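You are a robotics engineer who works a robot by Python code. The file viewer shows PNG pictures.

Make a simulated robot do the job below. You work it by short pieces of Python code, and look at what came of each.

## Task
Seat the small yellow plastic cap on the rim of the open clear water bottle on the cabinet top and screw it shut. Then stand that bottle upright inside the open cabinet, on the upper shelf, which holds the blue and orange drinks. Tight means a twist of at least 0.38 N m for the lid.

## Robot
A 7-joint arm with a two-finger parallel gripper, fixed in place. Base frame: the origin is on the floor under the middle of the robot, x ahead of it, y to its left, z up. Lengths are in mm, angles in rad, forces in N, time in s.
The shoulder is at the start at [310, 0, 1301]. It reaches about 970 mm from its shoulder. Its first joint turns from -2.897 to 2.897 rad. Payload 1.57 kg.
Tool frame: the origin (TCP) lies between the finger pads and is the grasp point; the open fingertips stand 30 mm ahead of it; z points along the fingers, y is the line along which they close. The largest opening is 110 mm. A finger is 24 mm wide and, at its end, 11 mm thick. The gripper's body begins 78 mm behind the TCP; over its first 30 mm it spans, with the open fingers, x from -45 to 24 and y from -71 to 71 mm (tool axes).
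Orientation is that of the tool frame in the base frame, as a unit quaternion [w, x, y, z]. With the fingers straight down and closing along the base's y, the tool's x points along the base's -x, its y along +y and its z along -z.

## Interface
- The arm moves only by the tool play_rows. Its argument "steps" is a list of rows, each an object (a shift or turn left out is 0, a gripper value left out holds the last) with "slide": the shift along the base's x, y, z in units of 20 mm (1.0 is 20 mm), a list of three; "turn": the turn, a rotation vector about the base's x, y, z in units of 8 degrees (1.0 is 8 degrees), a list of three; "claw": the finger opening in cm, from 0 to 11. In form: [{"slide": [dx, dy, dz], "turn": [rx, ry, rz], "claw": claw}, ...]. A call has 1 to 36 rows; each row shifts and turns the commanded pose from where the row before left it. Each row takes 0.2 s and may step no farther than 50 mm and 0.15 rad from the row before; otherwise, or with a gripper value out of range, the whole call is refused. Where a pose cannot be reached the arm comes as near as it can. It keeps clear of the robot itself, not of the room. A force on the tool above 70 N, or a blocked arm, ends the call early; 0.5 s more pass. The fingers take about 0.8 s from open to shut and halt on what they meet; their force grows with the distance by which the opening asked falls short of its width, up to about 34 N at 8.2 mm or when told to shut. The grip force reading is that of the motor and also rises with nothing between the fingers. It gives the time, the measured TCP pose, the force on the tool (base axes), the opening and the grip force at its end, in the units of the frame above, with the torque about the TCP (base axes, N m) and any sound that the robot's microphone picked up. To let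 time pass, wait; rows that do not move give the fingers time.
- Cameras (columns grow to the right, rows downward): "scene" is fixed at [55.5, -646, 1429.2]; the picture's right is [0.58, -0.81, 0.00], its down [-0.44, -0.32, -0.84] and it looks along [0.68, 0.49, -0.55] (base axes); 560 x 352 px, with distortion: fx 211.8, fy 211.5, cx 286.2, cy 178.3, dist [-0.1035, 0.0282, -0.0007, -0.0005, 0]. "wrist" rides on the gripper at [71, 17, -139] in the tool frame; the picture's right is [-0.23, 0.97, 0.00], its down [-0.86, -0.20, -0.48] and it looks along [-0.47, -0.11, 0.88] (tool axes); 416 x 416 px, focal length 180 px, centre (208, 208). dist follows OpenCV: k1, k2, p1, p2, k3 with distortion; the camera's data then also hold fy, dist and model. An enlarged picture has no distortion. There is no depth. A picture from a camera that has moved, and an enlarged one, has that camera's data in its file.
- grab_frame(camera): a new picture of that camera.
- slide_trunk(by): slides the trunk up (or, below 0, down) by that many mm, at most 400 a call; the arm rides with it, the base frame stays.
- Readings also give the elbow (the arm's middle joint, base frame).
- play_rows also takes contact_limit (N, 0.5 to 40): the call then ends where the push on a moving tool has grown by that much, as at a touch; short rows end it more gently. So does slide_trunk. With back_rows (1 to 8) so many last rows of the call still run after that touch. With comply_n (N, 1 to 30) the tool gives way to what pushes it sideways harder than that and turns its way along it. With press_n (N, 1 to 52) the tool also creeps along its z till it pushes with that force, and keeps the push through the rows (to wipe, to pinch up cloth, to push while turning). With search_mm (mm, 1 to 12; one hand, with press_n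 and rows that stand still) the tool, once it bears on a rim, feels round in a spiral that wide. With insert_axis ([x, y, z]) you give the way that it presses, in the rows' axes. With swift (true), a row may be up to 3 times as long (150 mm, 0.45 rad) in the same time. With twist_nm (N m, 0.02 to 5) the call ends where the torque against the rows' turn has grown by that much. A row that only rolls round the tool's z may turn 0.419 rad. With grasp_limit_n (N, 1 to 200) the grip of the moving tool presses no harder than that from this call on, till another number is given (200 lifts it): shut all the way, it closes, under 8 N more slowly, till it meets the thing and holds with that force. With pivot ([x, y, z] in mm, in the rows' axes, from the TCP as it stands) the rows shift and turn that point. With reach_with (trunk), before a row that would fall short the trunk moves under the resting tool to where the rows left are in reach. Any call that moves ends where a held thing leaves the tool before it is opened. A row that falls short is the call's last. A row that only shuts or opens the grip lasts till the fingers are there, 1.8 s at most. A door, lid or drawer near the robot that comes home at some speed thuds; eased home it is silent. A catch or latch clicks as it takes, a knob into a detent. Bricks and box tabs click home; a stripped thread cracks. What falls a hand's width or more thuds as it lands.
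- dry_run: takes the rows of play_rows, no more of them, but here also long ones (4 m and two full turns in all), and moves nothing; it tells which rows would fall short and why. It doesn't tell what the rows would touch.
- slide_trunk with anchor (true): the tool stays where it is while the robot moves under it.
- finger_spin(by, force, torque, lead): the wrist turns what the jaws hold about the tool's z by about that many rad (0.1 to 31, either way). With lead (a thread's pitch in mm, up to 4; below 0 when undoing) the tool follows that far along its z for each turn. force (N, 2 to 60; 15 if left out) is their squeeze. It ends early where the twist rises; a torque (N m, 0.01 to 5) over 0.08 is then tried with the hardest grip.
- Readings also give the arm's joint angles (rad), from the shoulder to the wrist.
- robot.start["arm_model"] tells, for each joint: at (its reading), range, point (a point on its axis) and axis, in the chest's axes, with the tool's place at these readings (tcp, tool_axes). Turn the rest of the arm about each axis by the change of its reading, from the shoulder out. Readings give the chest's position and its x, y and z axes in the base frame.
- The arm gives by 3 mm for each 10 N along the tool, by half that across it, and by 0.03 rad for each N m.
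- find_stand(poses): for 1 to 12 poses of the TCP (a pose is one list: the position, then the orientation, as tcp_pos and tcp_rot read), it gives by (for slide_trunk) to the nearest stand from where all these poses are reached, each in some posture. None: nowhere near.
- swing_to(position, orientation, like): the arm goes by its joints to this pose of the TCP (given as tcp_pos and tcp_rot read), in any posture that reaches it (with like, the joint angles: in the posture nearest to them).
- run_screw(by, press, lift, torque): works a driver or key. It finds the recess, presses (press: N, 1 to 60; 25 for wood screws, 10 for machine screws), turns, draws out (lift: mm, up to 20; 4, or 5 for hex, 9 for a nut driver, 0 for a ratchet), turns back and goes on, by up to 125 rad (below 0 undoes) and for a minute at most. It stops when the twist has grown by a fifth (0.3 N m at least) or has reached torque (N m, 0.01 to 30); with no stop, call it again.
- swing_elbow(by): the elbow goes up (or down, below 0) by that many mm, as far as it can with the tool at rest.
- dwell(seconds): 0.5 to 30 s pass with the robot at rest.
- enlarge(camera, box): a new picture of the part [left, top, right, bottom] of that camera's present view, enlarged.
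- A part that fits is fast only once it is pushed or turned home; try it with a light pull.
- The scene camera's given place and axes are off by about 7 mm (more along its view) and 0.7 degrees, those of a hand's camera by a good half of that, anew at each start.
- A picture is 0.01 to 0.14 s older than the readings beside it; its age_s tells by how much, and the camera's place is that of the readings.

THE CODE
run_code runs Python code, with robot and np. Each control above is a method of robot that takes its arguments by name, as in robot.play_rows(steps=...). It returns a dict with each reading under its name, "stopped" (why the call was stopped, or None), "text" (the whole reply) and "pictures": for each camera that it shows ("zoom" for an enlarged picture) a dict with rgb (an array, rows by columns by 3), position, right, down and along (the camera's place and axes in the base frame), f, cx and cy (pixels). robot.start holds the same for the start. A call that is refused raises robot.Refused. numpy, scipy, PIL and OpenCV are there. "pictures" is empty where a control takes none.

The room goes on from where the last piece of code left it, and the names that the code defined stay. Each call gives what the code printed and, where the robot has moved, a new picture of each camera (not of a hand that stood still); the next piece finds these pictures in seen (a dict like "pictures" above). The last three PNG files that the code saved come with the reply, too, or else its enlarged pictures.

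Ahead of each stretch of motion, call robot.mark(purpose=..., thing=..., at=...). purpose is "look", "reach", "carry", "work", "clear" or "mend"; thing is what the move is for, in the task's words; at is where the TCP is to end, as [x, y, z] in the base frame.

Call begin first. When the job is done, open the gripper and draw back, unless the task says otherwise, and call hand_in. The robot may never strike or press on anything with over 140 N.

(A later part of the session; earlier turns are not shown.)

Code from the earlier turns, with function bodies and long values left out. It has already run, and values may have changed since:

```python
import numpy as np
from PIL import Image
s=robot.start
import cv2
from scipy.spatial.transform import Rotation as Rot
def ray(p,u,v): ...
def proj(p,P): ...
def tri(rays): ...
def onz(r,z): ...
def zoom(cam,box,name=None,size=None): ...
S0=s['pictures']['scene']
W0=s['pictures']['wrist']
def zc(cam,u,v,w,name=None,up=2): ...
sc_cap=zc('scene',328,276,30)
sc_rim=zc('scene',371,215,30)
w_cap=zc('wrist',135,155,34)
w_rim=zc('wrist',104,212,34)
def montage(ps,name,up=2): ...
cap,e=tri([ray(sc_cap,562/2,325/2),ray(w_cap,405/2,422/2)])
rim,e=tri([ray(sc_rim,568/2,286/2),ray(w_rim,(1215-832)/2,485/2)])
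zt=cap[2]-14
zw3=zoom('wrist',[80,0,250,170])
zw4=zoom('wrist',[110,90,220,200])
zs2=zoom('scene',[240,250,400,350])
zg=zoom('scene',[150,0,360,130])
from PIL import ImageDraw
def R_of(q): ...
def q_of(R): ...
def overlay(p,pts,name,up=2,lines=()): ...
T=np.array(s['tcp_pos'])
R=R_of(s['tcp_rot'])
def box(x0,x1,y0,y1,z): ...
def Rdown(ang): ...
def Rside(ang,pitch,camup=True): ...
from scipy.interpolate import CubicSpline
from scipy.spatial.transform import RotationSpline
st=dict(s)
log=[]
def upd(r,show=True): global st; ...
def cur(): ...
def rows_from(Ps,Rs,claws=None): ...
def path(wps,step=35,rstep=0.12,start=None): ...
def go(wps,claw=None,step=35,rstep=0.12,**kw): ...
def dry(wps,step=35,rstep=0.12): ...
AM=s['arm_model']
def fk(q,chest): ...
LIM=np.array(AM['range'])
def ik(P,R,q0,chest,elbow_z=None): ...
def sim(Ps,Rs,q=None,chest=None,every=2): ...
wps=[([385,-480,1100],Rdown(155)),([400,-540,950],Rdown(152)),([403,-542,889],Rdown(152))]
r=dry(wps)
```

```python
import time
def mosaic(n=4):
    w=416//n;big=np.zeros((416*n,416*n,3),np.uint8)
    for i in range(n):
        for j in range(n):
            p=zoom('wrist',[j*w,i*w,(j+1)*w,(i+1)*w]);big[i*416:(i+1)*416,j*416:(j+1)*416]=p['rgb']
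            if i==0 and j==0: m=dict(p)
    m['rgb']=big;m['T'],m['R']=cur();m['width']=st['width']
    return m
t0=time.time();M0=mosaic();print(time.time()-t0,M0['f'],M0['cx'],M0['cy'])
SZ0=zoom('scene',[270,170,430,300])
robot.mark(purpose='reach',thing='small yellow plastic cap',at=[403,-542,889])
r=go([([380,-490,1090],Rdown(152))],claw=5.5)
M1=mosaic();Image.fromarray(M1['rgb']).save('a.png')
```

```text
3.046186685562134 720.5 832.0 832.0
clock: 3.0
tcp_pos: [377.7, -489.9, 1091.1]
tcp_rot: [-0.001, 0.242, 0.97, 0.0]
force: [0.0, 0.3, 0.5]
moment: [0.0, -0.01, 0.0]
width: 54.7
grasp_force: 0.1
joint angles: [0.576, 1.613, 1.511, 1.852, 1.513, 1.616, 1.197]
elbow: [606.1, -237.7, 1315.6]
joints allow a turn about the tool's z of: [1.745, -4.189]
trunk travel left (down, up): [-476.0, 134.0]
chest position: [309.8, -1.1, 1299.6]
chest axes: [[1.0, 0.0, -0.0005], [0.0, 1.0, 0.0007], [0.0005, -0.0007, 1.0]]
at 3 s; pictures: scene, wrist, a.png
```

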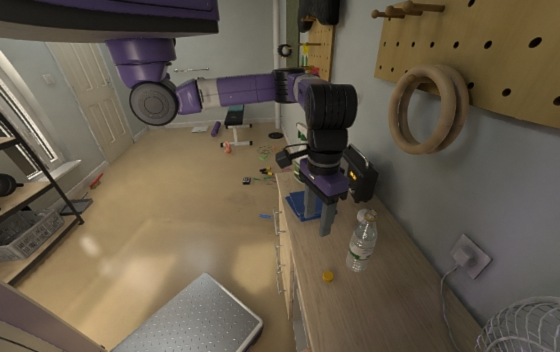

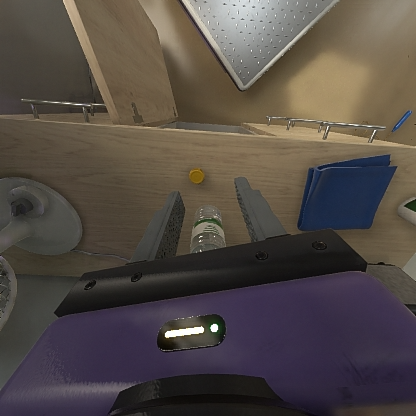

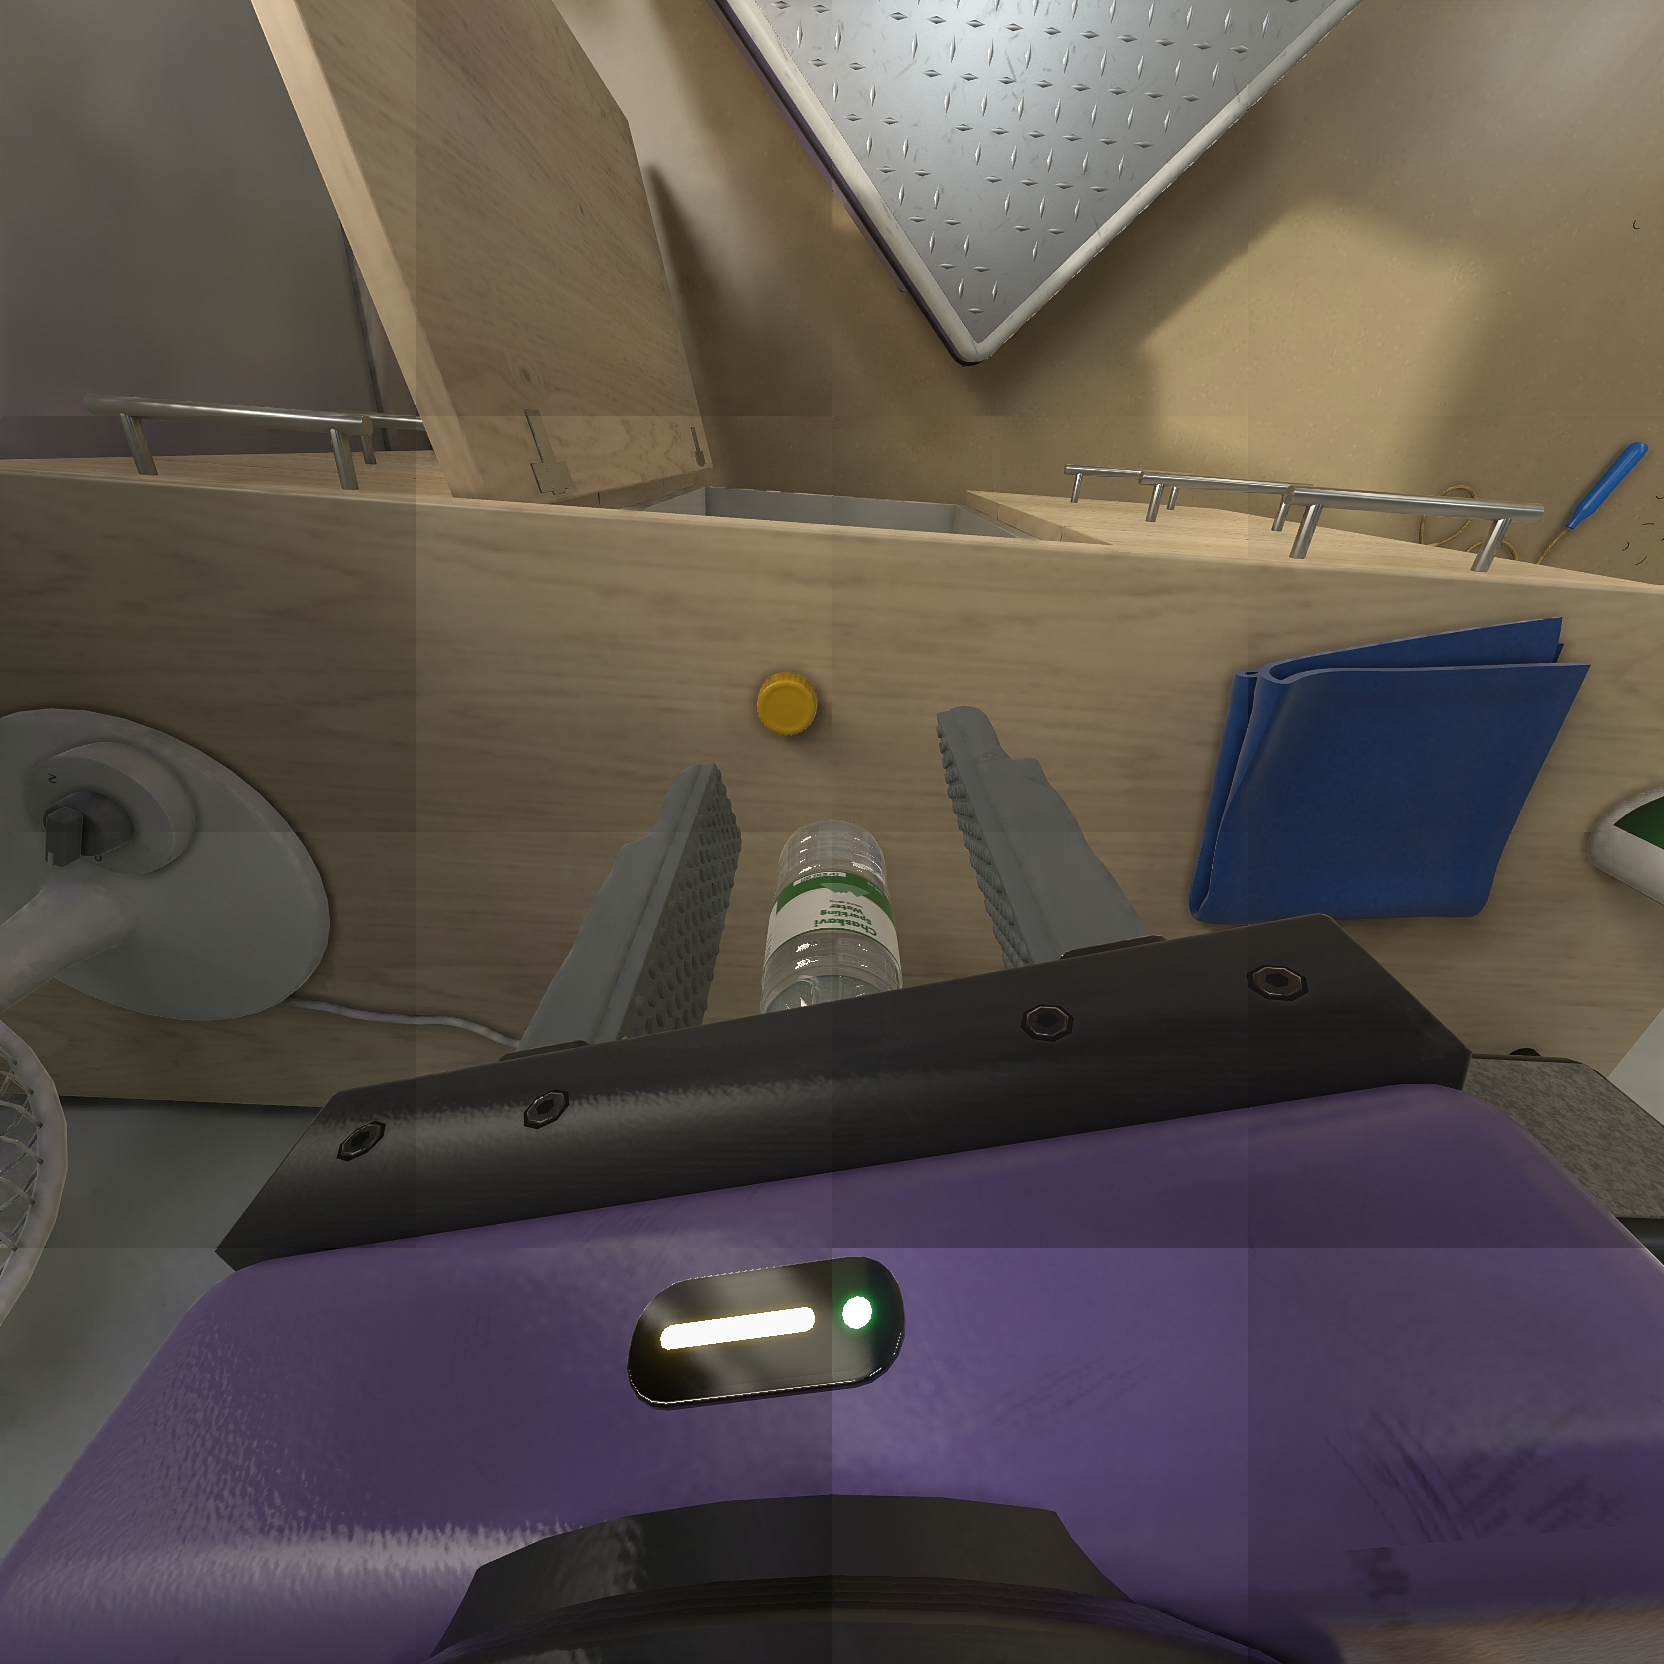

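```python
def zat(cam,P,w,base=None):
    base=base or (S0 if cam=='scene' else robot.grab_frame(camera='wrist')['pictures']['wrist'])
    u,v=proj(base,P);p=zc(cam,u,v,w);p['T'],p['R']=cur();p['width']=st['width'];return p
def circ(C,r,n=48,R=None):
    t=np.linspace(0,2*np.pi,n+1);c=np.c_[r*np.cos(t),r*np.sin(t),0*t]
    if R is not None:c=R.apply(c)
    return np.array(C)+c
w1_cap=zat('wrist',cap,40)
print(tri([ray(w_cap,405/2,422/2),ray(M1,787,708)]))
T,R=cur();w=st['width']/2
wf1=zat('wrist',T+R.apply([0,0,20]),110)
sf1=zat('scene',T+R.apply([0,0,10]),50)
L=[box(-12,12,w,w+11,30),box(-12,12,-w,-w-11,30),box(-12,12,w,w+11,0),box(-12,12,-w,-w-11,0)]
overlay(wf1,[T+R.apply([0,0,30])],'a.png',3,L)
overlay(sf1,[T+R.apply([0,0,30])],'b.png',3,L)
overlay(w1_cap,[cap],'c.png',2,[circ(cap,15.5)])
print(R.inv().apply(M1['position']-T),M0['R'].inv().apply(M0['position']-M0['T']))
```

```text
(array([ 400.02, -538.91,  872.92]), [0.8809198619985105, 0.8809198619984298])
[  70.8    16.89 -138.37] [  70.58   15.3  -137.96]
at 3 s; pictures: a.png, b.png, c.png
```

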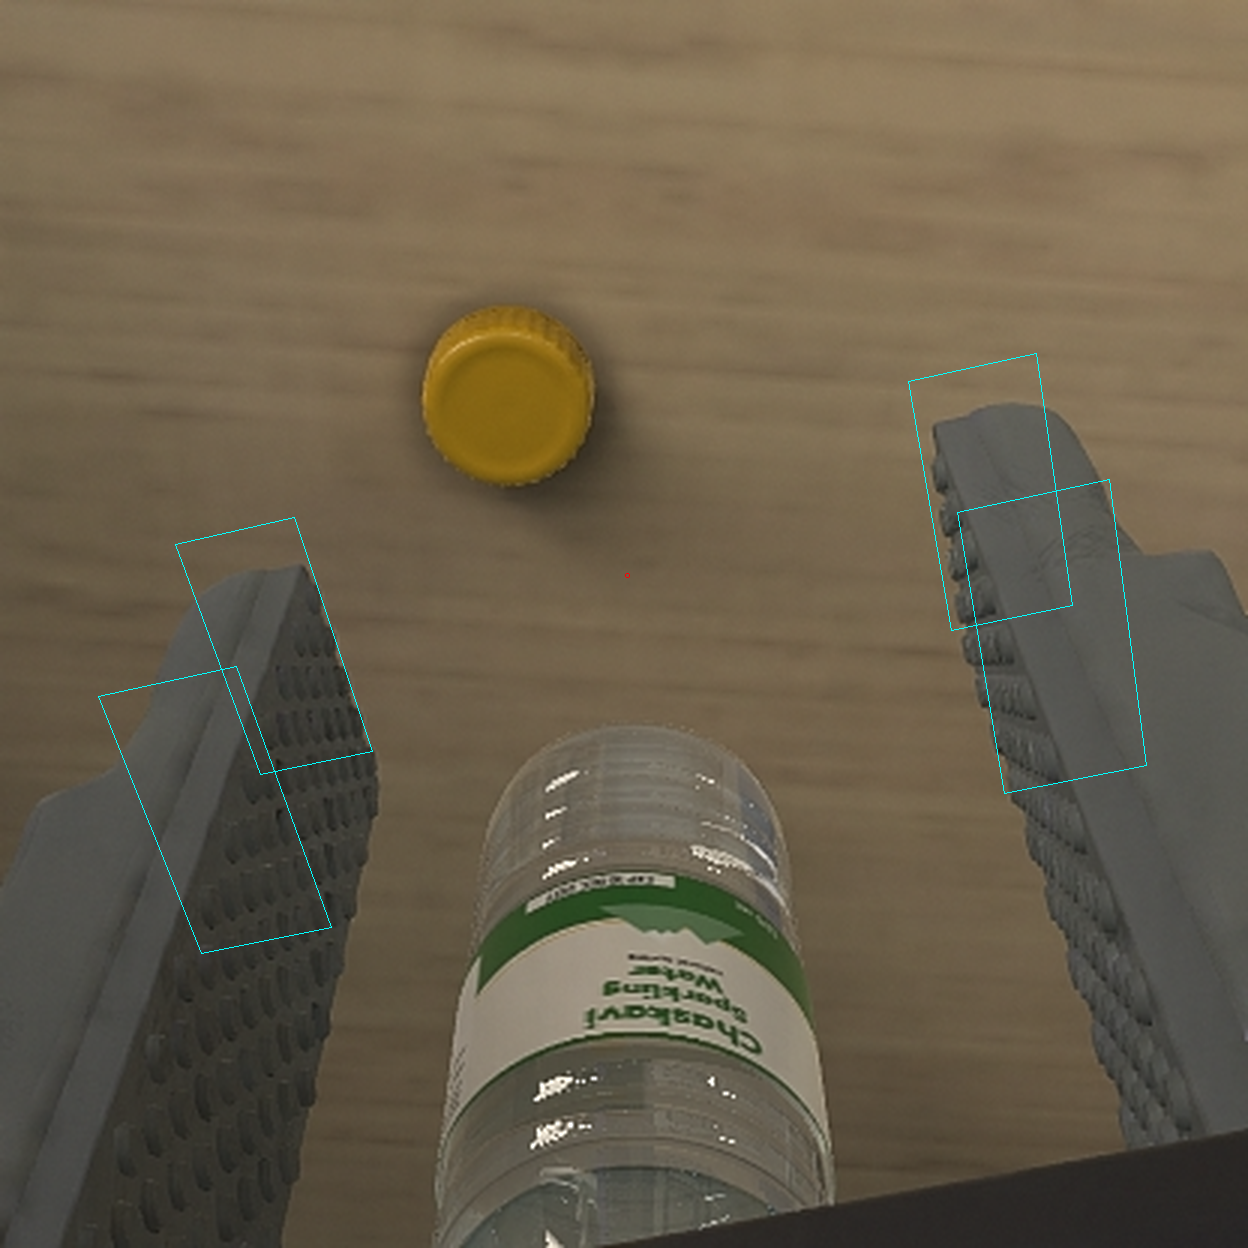

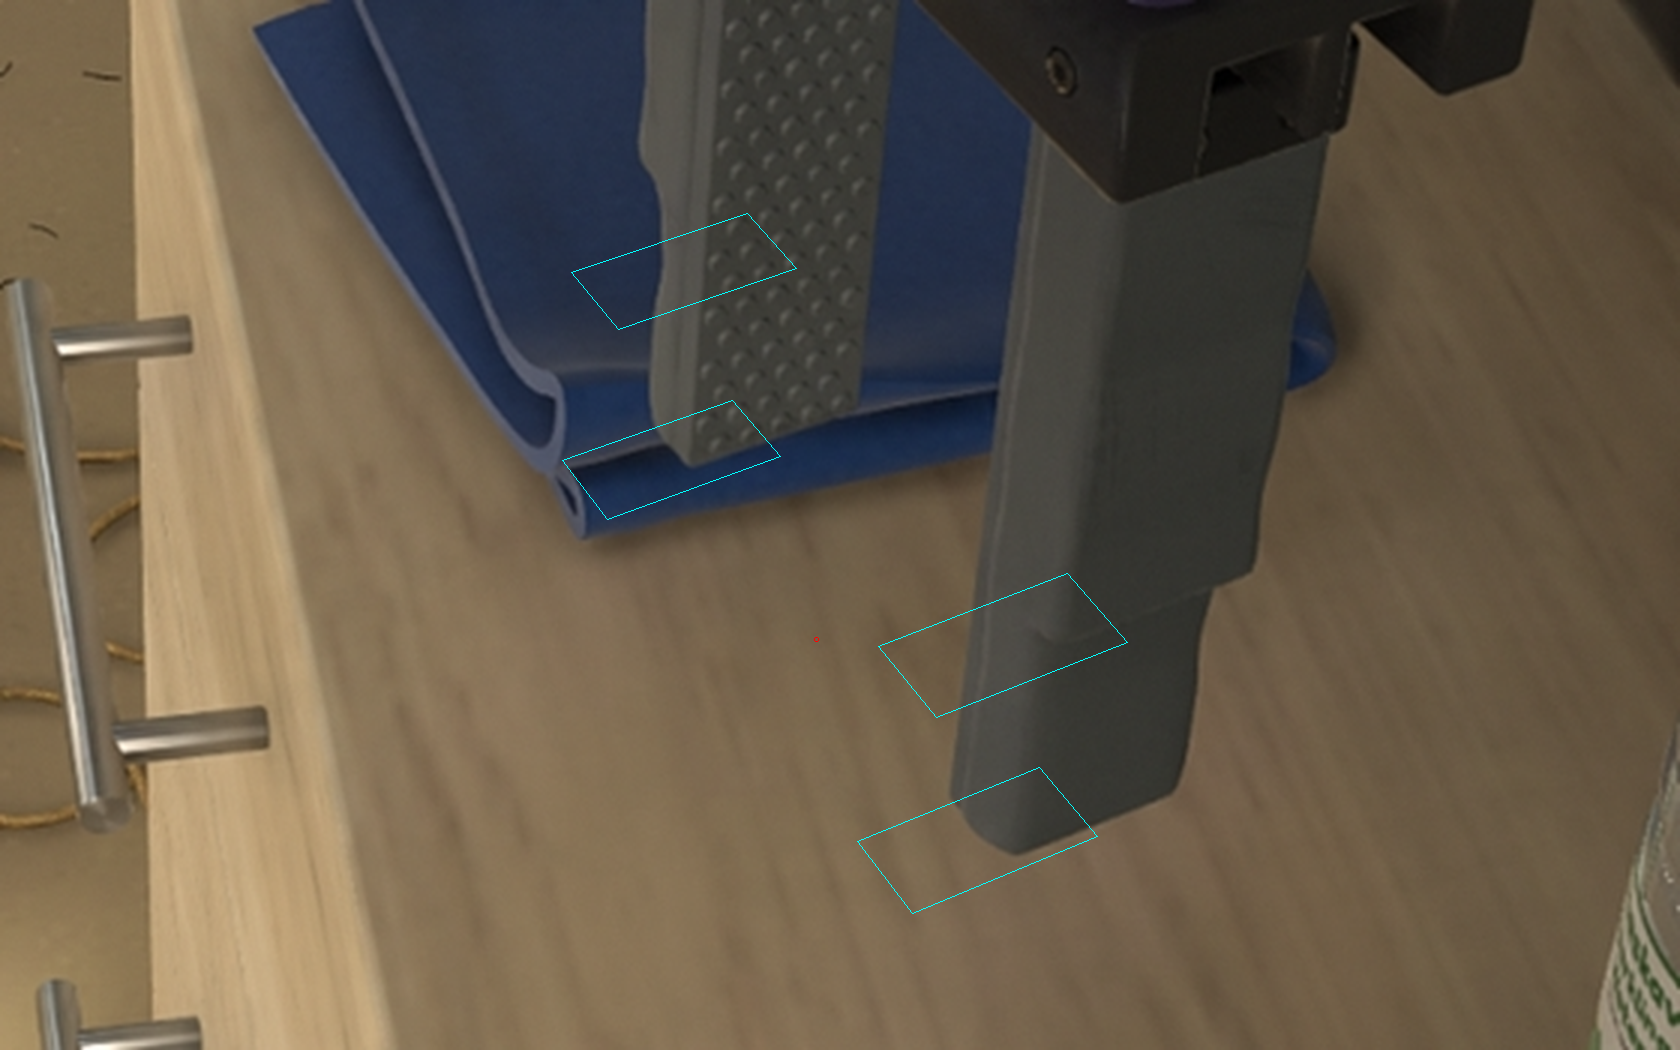

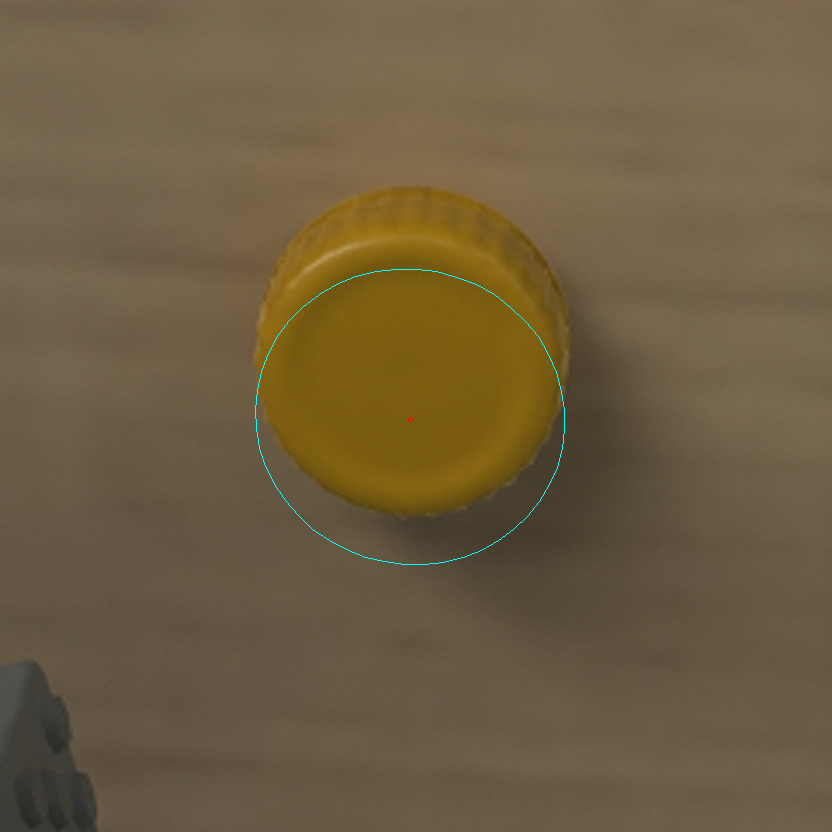

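```python
r=go([([391,-526,1000],Rdown(152)),([396.5,-537,928],Rdown(152))],claw=5.0,step=28)
M2=mosaic();Image.fromarray(M2['rgb']).save('a.png')
T,R=cur();w=st['width']/2
wf2=zat('wrist',T+R.apply([0,0,35]),100)
sf2=zat('scene',T+R.apply([0,0,30]),40)
w2_cap=zat('wrist',[400,-539,870],70)
overlay(wf2,[],'b.png',3)
overlay(sf2,[],'c.png',3)
print(R.inv().apply(M2['position']-T))
```

```text
clock: 4.8
tcp_pos: [397.4, -537.6, 928.4]
tcp_rot: [0.0, 0.242, 0.97, 0.001]
force: [0.1, 0.6, 0.4]
moment: [0.02, -0.01, -0.03]
width: 49.7
grasp_force: 0.1
joint angles: [0.653, 1.395, 1.721, 1.595, 1.754, 1.428, 1.353]
elbow: [584.6, -258.7, 1226.4]
joints allow a turn about the tool's z of: [1.571, -4.538]
trunk travel left (down, up): [-476.0, 134.0]
chest position: [311.2, -1.2, 1299.8]
chest axes: [[1.0, 0.0, -0.0005], [0.0, 1.0, 0.0008], [0.0005, -0.0008, 1.0]]
[  70.37   18.93 -138.83]
at 5 s; pictures: scene, wrist, a.png, b.png, c.png
```

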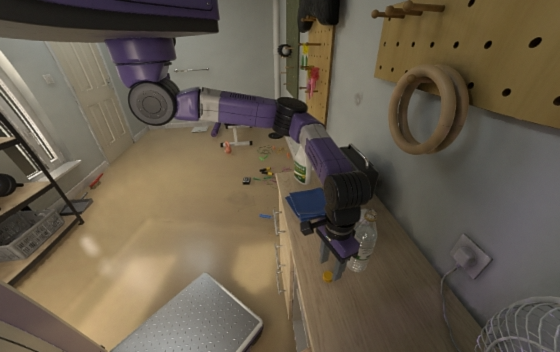

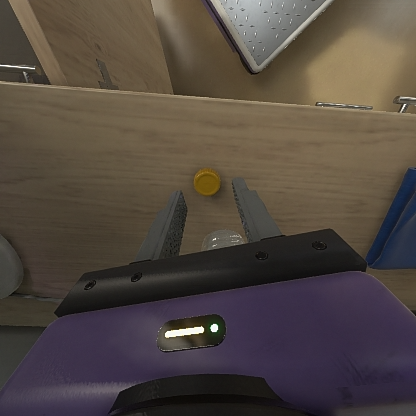

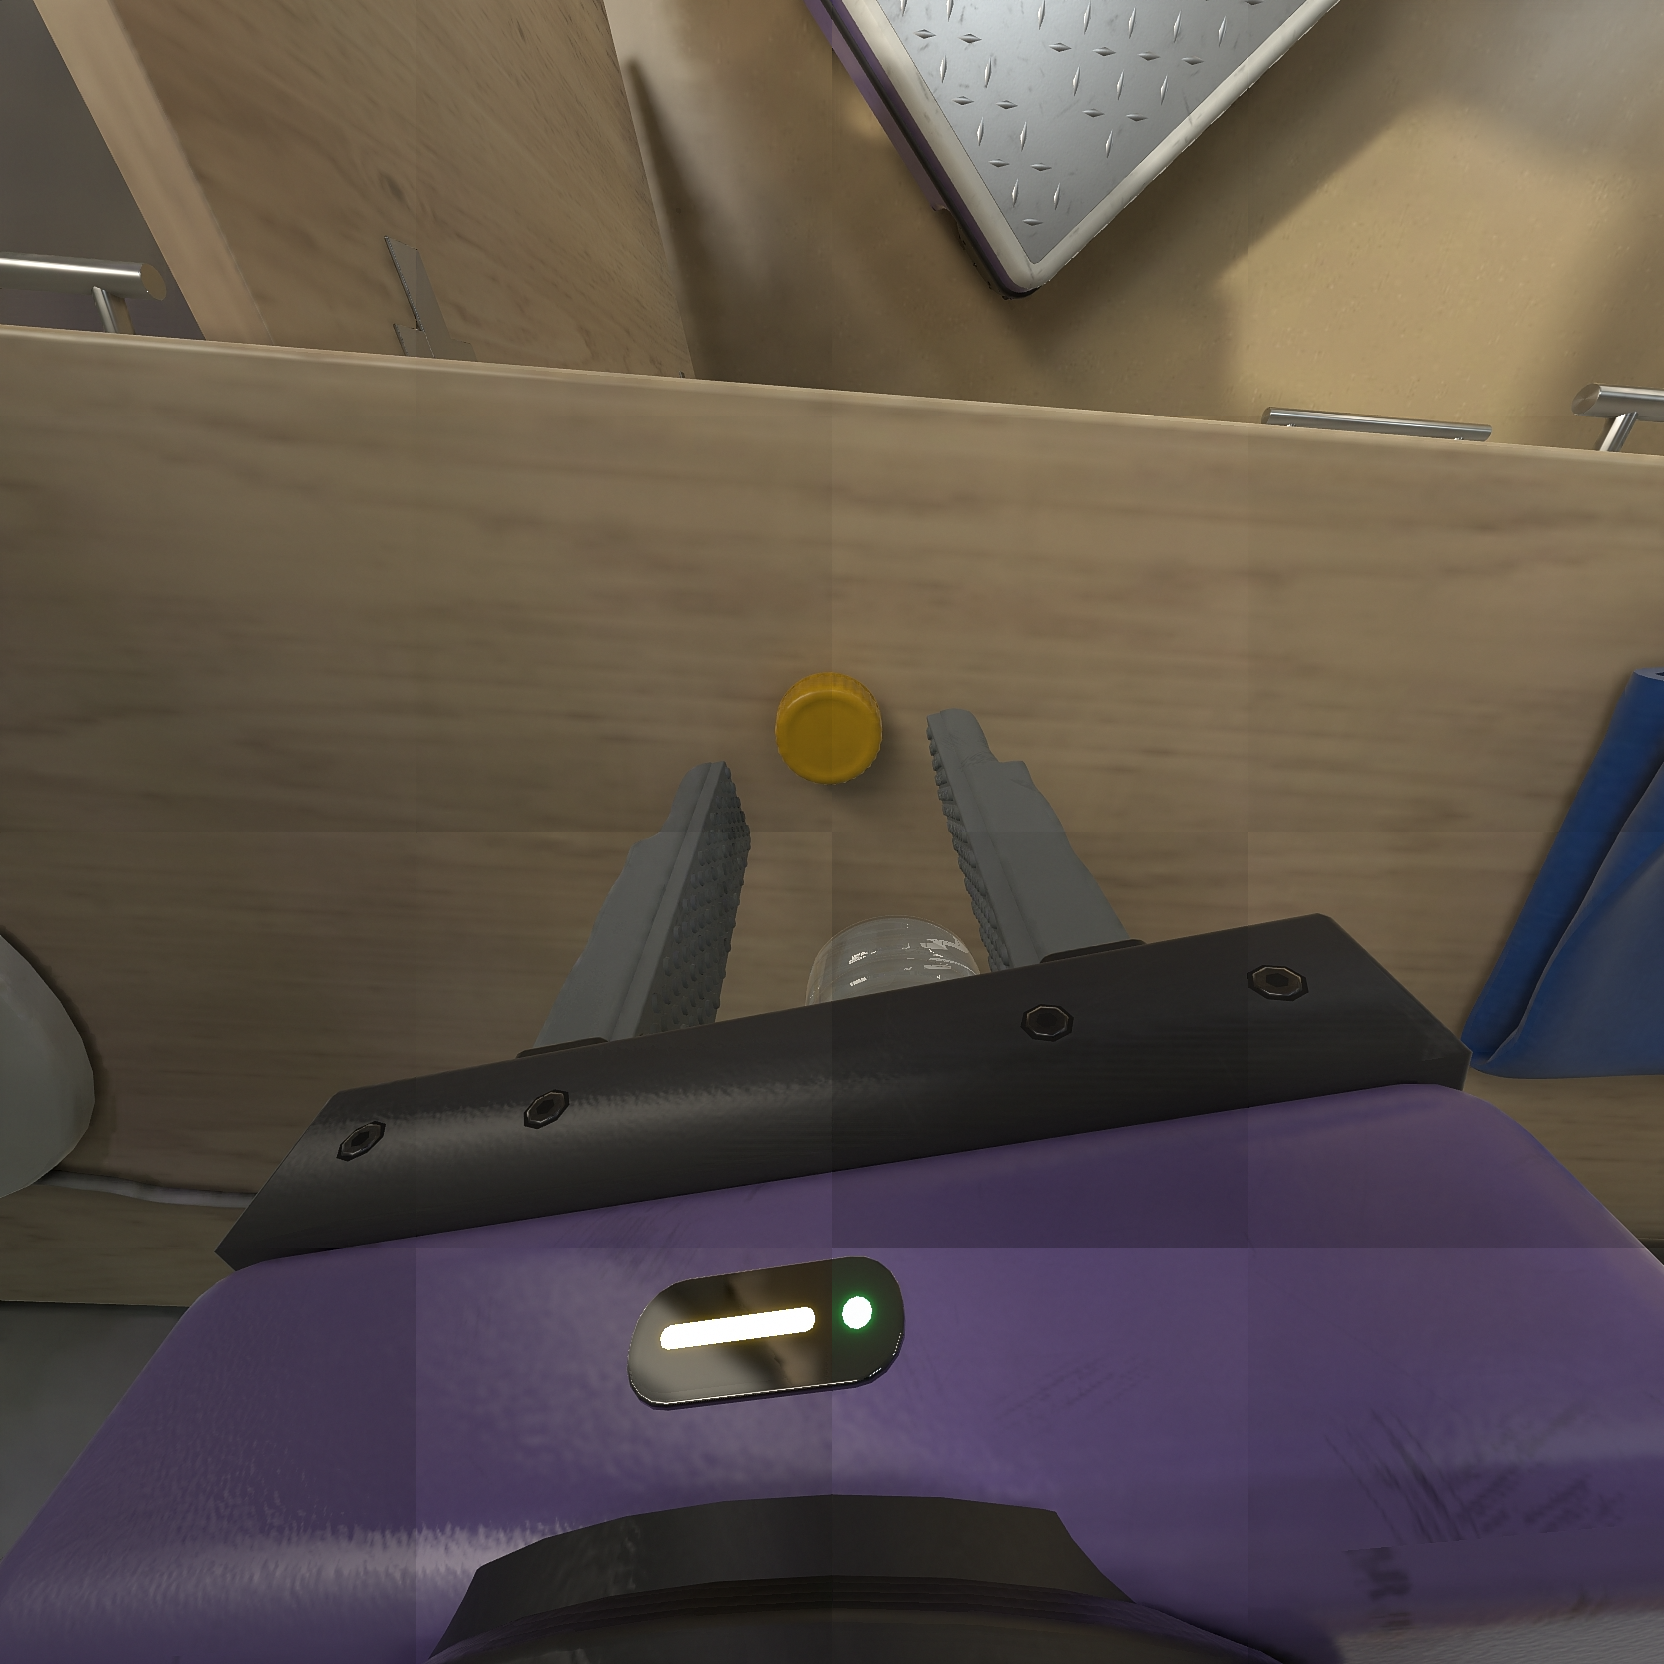

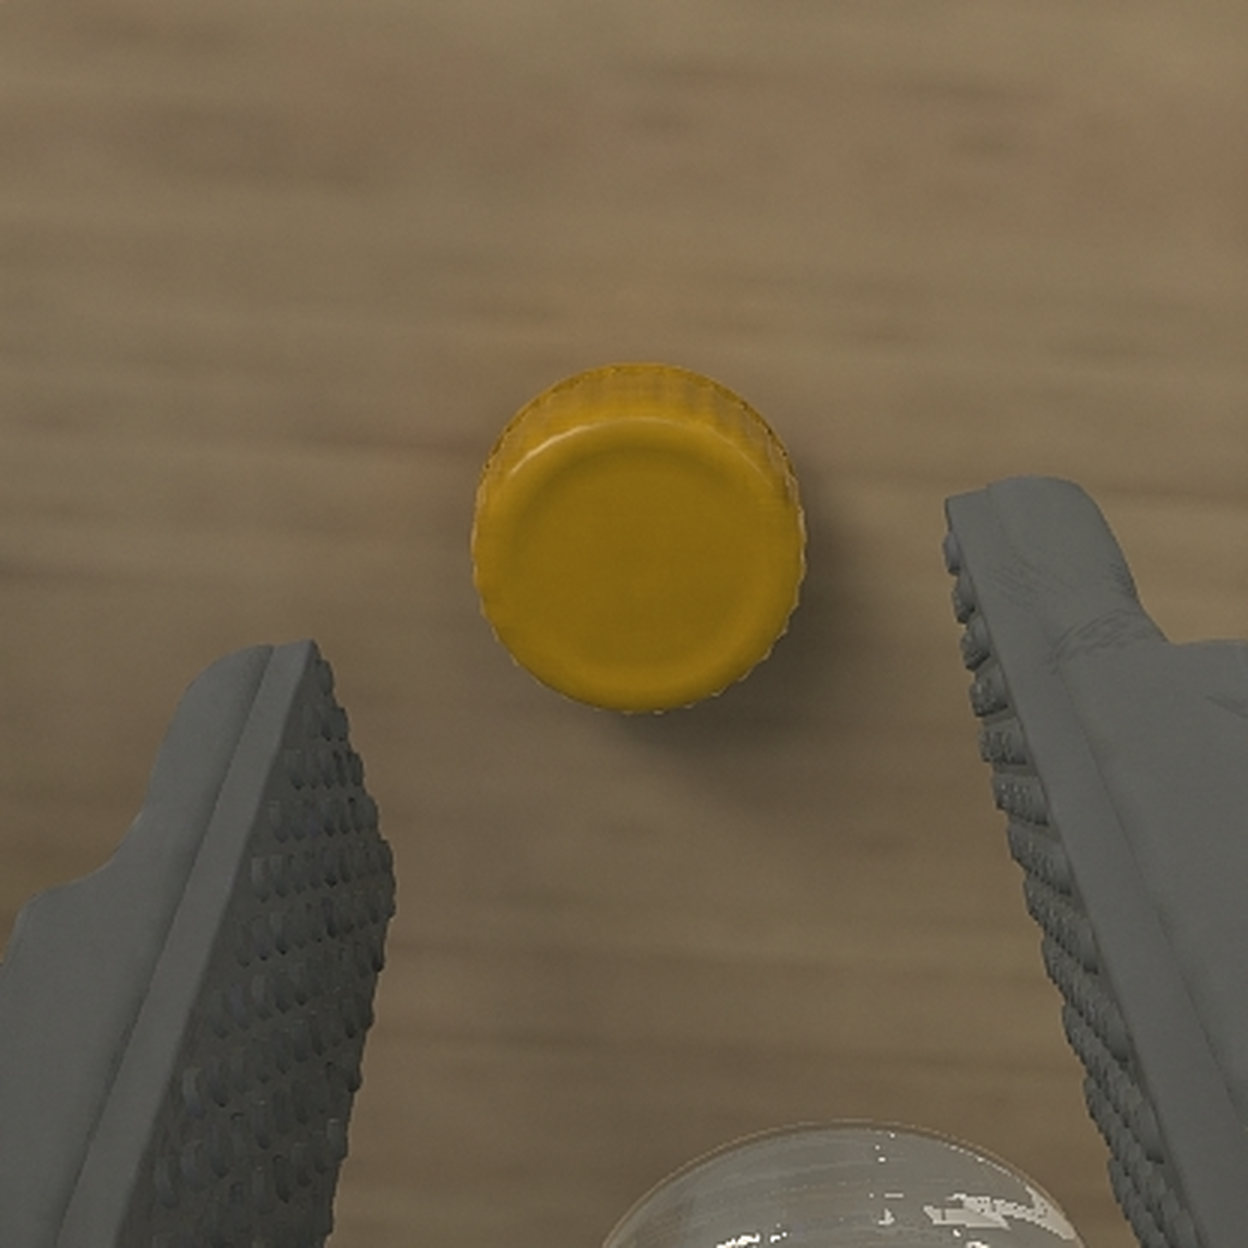

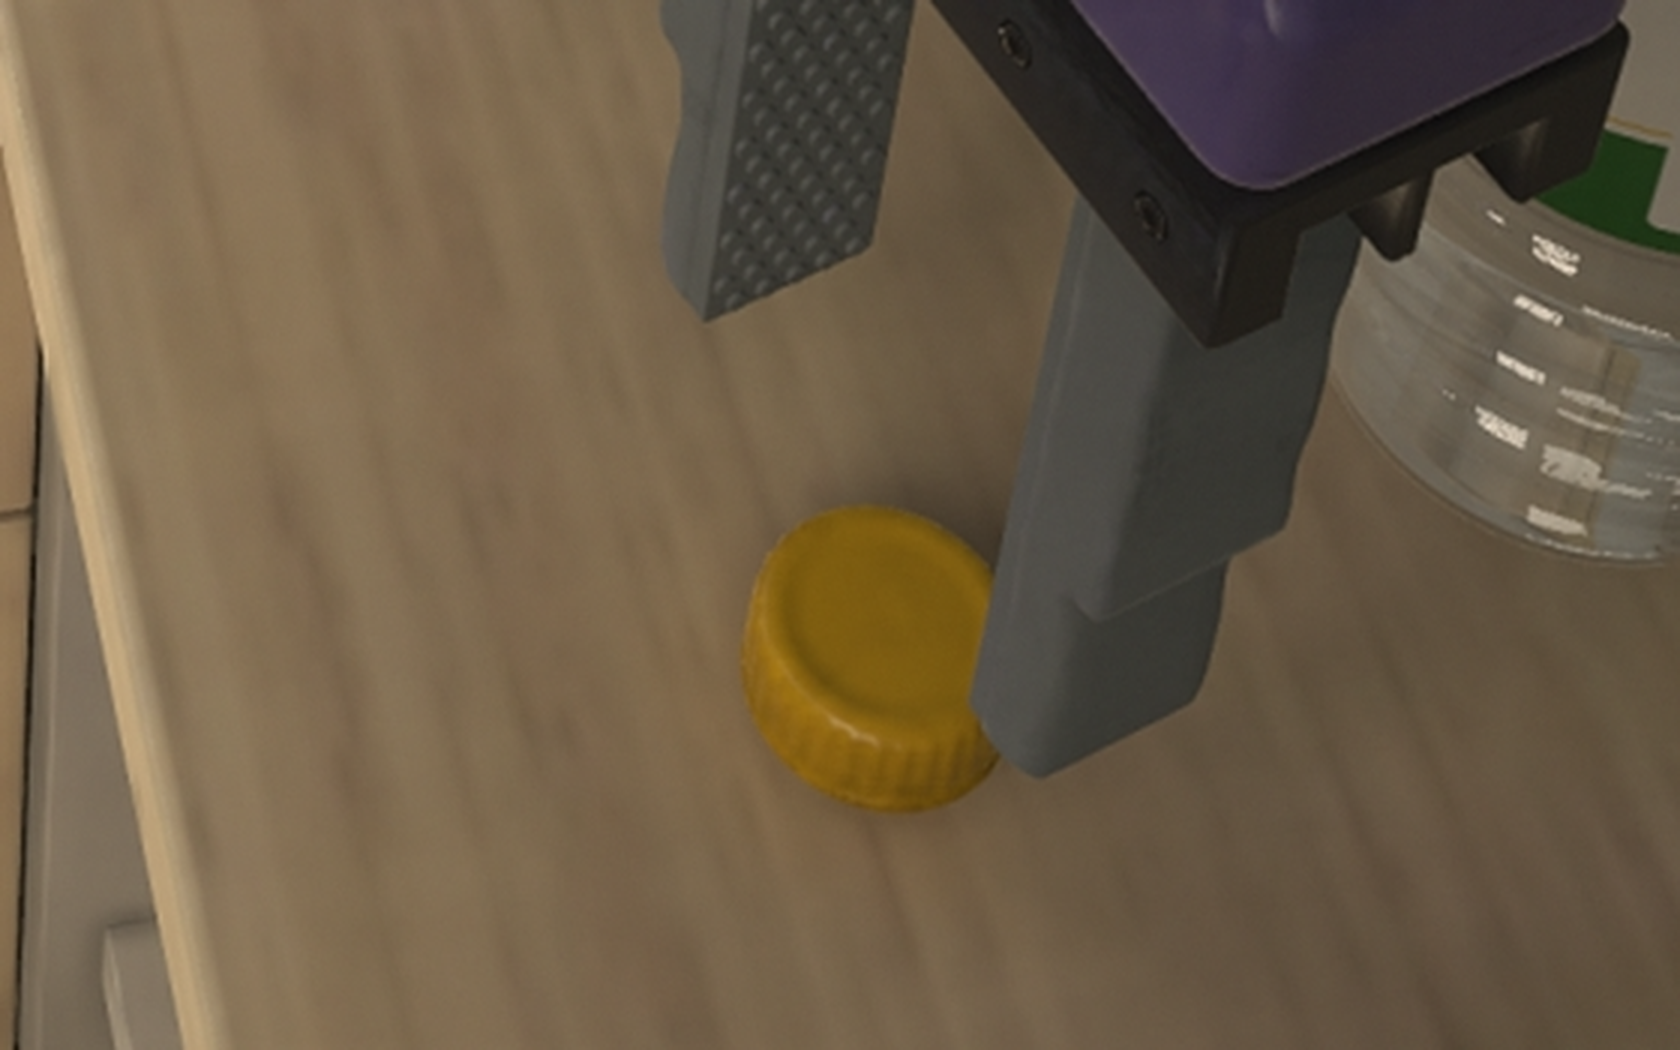

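```python
from scipy.optimize import least_squares
sift=cv2.SIFT_create(contrastThreshold=0.008)
def feats(m):
    g=cv2.cvtColor(m['rgb'],cv2.COLOR_RGB2GRAY);mask=np.full(g.shape,255,np.uint8)
    cv2.fillPoly(mask,[np.array([[0,1500],[210,1240],[330,1080],[1320,900],[1480,1040],[1664,1050],[1664,1664],[0,1664]])],0)
    for k in (416,832,1248): mask[k-6:k+6]=0;mask[:,k-6:k+6]=0
    return sift.detectAndCompute(g,mask)
def match(a,b,tol=4):
    (ka,da),(kb,db)=feats(a),feats(b);out=[]
    for m,n in cv2.BFMatcher().knnMatch(da,db,k=2):
        if m.distance<0.75*n.distance:
            ua=np.array(ka[m.queryIdx].pt)+0.25;ub=np.array(kb[m.trainIdx].pt)+0.25
            P,e=tri([ray(a,*ua),ray(b,*ub)])
            if e[0]<tol and -50<P[2]<1100 and np.linalg.norm(ua-ub)>3: out.append((P,ua,ub))
    return out
m01=match(M0,M1);m12=match(M1,M2);m02=match(M0,M2)
for m in (m01,m12,m02): print(len(m),np.sort([x[0][2] for x in m]).round()[::max(1,len(m)//30)])
Image.fromarray(M0['rgb'][640:900,540:1140]).resize((1800,780),Image.LANCZOS).save('a.png')
```

```text
120 [  3.  10. 467. 551. 643. 712. 736. 758. 788. 841. 845. 853. 856. 857.
 857. 858. 858. 859. 859. 859. 861. 862. 863. 864. 866. 868. 872. 875.
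 885. 953.]
106 [-14. -11. -11.  -9.  -9.  -8.  -8.  -7.  -7.  -7.  -6.  -6.  -6.  -6.
  -4.  -4.  -3.  -1.   3.  47. 190. 193. 457. 761. 845. 850. 857. 861.
 862. 863. 864. 864. 865. 866. 870. 882.]
32 [   3.  430.  832.  859.  859.  859.  859.  859.  860.  860.  861.  861.
  861.  861.  861.  862.  862.  862.  862.  863.  863.  863.  864.  864.
  864.  866.  869.  871.  872.  898. 1093. 1097.]
at 5 s; pictures: a.png
```

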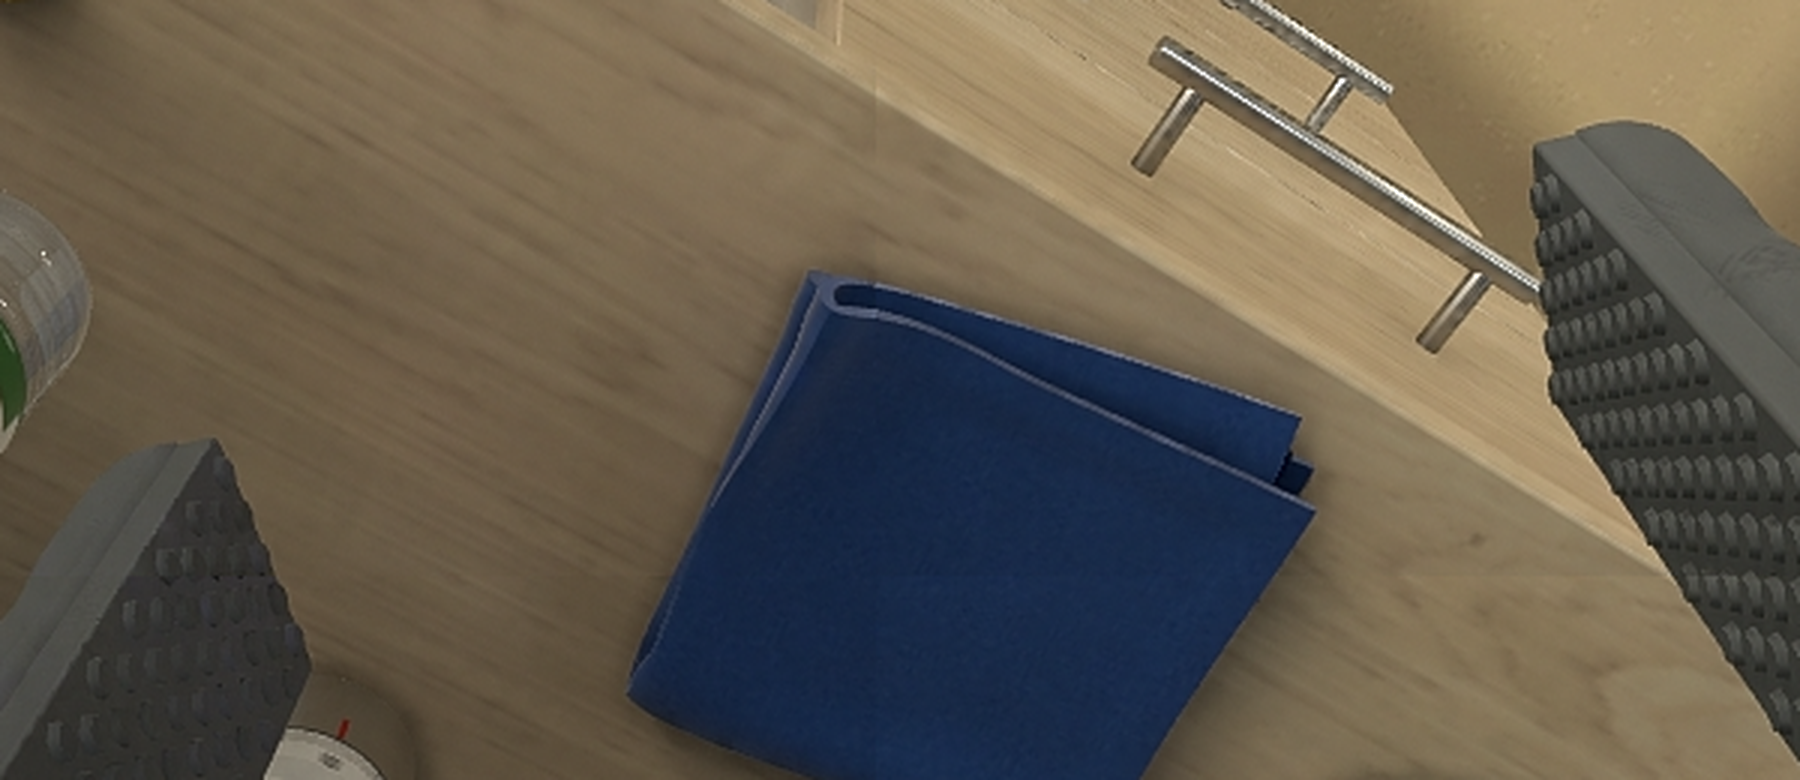

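```python
def camR(p): 
    U,_,Vt=np.linalg.svd(np.c_[p['right'],p['down'],p['along']]);return Rot.from_matrix(U@Vt)
poses=[M0,M1,M2]
RcT=Rot.concatenate([m['R'].inv()*camR(m) for m in poses]).mean();pcT=np.array([70.7,17,-138.6])
for m in poses: print(((m['R']*RcT).inv()*camR(m)).as_rotvec()*1000, m['position']-(camR(m)*RcT.inv()).apply(pcT),m['T'])
def nrm(p,u,v): return np.array([(u-p['cx'])/p['f'],(v-p['cy'])/p['f']])
# finger obs: (cam,pose,sx,sy,xy,sigma)
FO=[('w',0,1,1,nrm(M0,540+1534/3,640+146/3),.001),('w',0,1,-1,nrm(M0,540+215/3,640+438/3),.001),('w',0,-1,-1,nrm(M0,540+312/3,640+665/3),.002),('w',0,-1,1,nrm(M0,540+1553/3,640+402/3),.002),
('w',1,1,1,nrm(wf1,934/3,424/3),.001),('w',1,1,-1,nrm(wf1,305/3,566/3),.001),
('w',2,1,1,nrm(wf2,946/3,498/3),.001),('w',2,1,-1,nrm(wf2,314/3,641/3),.001),
('s',2,1,1,nrm(sf2,707/3,322/3),.0005),('s',2,-1,1,nrm(sf2,872/3,246/3),.0005),('s',2,1,-1,nrm(sf2,971/3,708/3),.0007),
('s',1,1,1,nrm(sf1,692/3,467/3),.0006),('s',1,-1,1,nrm(sf1,857/3,409/3),.0006),('s',1,1,-1,nrm(sf1,951/3,797/3),.0008),
('s',0,1,1,nrm(zg,731/3,918/3),.002),('s',0,-1,1,nrm(zg,786/3,909/3),.002)]
PO={'cap':[('s',0,nrm(sc_cap,562/2,322/2),.001),('w',0,nrm(w_cap,402/2,425/2),.001),('w',1,nrm(w1_cap,412/2,378/2),.001),('w',2,nrm(wf2,637/3,568/3),.002)],
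'rim':[('s',0,nrm(sc_rim,568/2,286/2),.0006),('w',0,nrm(w_rim,(1215-832)/2,485/2),.0008)]}
P0s={'cap':cap,'rim':rim}
MS=[(0,1,m01),(1,2,m12),(0,2,m02)]
MSn=[(i,j,np.array([np.r_[nrm(poses[i],*x[1]),1] for x in m]),np.array([np.r_[nrm(poses[j],*x[2]),1] for x in m])) for i,j,m in MS]
def unpack(x):
    d={};d['Rc']=RcT*Rot.from_rotvec(x[:3]/1000);d['pc']=pcT+x[3:6]
    d['Rs']=camR(S0)*Rot.from_rotvec(x[6:9]/1000);d['ps']=S0['position']+x[9:12]
    d['fg']=np.array([11.5,0.5,30])+x[12:15];k=15;d['P']=[]
    for m in poses:
        R0=Rot.concatenate([m['R'],camR(m)*RcT.inv()]).mean();T0=(m['T']+m['position']-R0.apply(pcT))/2
        d['P'].append((T0+x[k:k+3],Rot.from_rotvec(x[k+3:k+6]/1000)*R0));k+=6
    for n in PO: d[n]=P0s[n]+x[k:k+3];k+=3
    return d
def campose(d,c,i):
    if c=='s': return d['ps'],d['Rs']
    T,R=d['P'][i];return T+R.apply(d['pc']),R*d['Rc']
def res(x,verbose=False):
    d=unpack(x);r=[x[:3]/5,x[3:6]/3,x[6:9]/10,x[9:12]/7,x[12:15]/np.array([1,.7,.5])];k=15
    for m in poses: r+=[x[k:k+3]/0.6,x[k+3:k+6]/1.0];k+=6
    def pr(c,i,P):
        o,Rc=campose(d,c,i);v=Rc.inv().apply(P-o);return v[:2]/v[2]
    for c,i,sx,sy,xy,sg in FO:
        T,R=d['P'][i];P=T+R.apply([sx*d['fg'][0],sy*(poses[i]['width']/2+d['fg'][1]),d['fg'][2]])
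        r.append((pr(c,i,P)-xy)/sg)
        if verbose: print(c,i,sx,sy,r[-1])
    for n,ob in PO.items():
        for c,i,xy,sg in ob:
            r.append((pr(c,i,d[n])-xy)/sg)
            if verbose: print(n,c,i,r[-1])
    for i,j,a,b in MSn:
        oa,Ra=campose(d,'w',i);ob,Rb=campose(d,'w',j);A=Ra.apply(a);B=Rb.apply(b);A/=np.linalg.norm(A,axis=1)[:,None];B/=np.linalg.norm(B,axis=1)[:,None]
        t=(ob-oa)/np.linalg.norm(ob-oa);na=np.cross(t,A);nb=np.cross(t,B)
        e=(na*B).sum(1)/np.sqrt((na**2).sum(1)+(nb**2).sum(1))/0.0007
        if verbose: print('epi',np.median(abs(e)))
        r.append(np.sign(e)*np.sqrt(np.log1p(e*e)))
    return np.concatenate(r)
def solve(verbose=True):
    global D,sol
    sol=least_squares(res,np.zeros(15+6*len(poses)+3*len(PO)));D=unpack(sol.x);res(sol.x,verbose)
    sd=np.sqrt(np.diag(np.linalg.inv(sol.jac.T@sol.jac)))
    print(sol.x[:15]);print(sd[:15]);print(sol.x[15:15+6*len(poses)].reshape(-1,6))
    for k,n in enumerate(PO): print(n,D[n],sd[15+6*len(poses)+3*k:][:3])
solve()
def fix(p,i=None):
    q=dict(p)
    if i=='s': o,Rc=D['ps'],D['Rs']
    elif i is None:
        R0=Rot.concatenate([p['R'],camR(p)*RcT.inv()]).mean();T0=(p['T']+p['position']-R0.apply(pcT))/2;o,Rc=T0+R0.apply(D['pc']),R0*D['Rc']
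    else: o,Rc=campose(D,'w',i)
    Mx=Rc.as_matrix();q['position']=o;q['right'],q['down'],q['along']=Mx.T;return q
for i,j,m in MS:
    z=np.array([tri([ray(fix(poses[i],i),*x[1]),ray(fix(poses[j],j),*x[2])])[0][2] for x in m]);print(np.median(z[abs(z-858)<12]),np.median(z[abs(z)<30]))
print(D['P'][2][0],D['P'][2][1].inv().apply(D['cap']-D['P'][2][0]))
c=D['cap'];L=[circ(c-[0,0,1.5],15.5),circ(c-[0,0,14],16)]
a=overlay(fix(wf2,2),[c],'a.png',3,L);overlay(fix(sc_cap,'s'),[c],'b.png',2,L)
```

```text
[-1.06 -0.45 -0.17] [ 401.85 -302.7  1310.94] [ 401.6 -300.9 1311.5]
[0.93 1.08 0.75] [ 377.58 -489.74 1090.8 ] [ 377.7 -489.9 1091.1]
[ 0.13 -0.63 -0.58] [ 398.52 -536.11  928.62] [ 397.4 -537.6  928.4]
w 0 1 1 [ 0.01 -0.24]
w 0 1 -1 [0.45 0.11]
w 0 -1 -1 [-0.22 -0.04]
w 0 -1 1 [1.09 0.49]
w 1 1 1 [-0.05  0.52]
w 1 1 -1 [-0.55 -0.49]
w 2 1 1 [-0.19  0.61]
w 2 1 -1 [-0.05 -0.58]
s 2 1 1 [-0.13  0.19]
s 2 -1 1 [-0.14  0.43]
s 2 1 -1 [ 0.37 -1.09]
s 1 1 1 [-0.7   0.17]
s 1 -1 1 [-0.16  0.16]
s 1 1 -1 [0.3 0.4]
s 0 1 1 [1.02 0.82]
s 0 -1 1 [-0.4  -1.19]
cap s 0 [ 0.21 -0.13]
cap w 0 [ 0.51 -0.37]
cap w 1 [-0.63 -0.05]
cap w 2 [0.43 0.29]
rim s 0 [ 0.26 -0.22]
rim w 0 [ 0.14 -0.35]
epi 0.30052274318530825
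epi 0.19181688704124694
epi 0.4127212874736367
[ 0.45  0.88  3.76  3.91 -0.67  0.88  2.96 -9.7  -6.05 -6.    2.35 -6.43
  0.07  0.42 -0.06]
[1.88 1.68 1.53 0.42 0.33 0.75 3.53 3.89 2.06 1.9  1.95 1.66 0.11 0.13
 0.49]
[[ 0.07  0.13 -0.16  0.16 -0.4  -1.15]
 [ 0.15 -0.01  0.29  0.03  0.85  0.6 ]
 [-0.18 -0.14 -0.08  0.   -0.49  0.52]]
cap [ 395.91 -537.3   872.19] [0.63 0.59 1.29]
rim [ 486.34 -585.31 1071.04] [0.69 0.61 0.97]
858.673635597908 -0.5668682742985682
859.0250402116244 -0.6556590014726088
859.146444018767 1.768062024120082
[ 397.8  -536.98  928.43] [ 1.51 -1.27 56.24]
at 5 s; pictures: a.png, b.png
```

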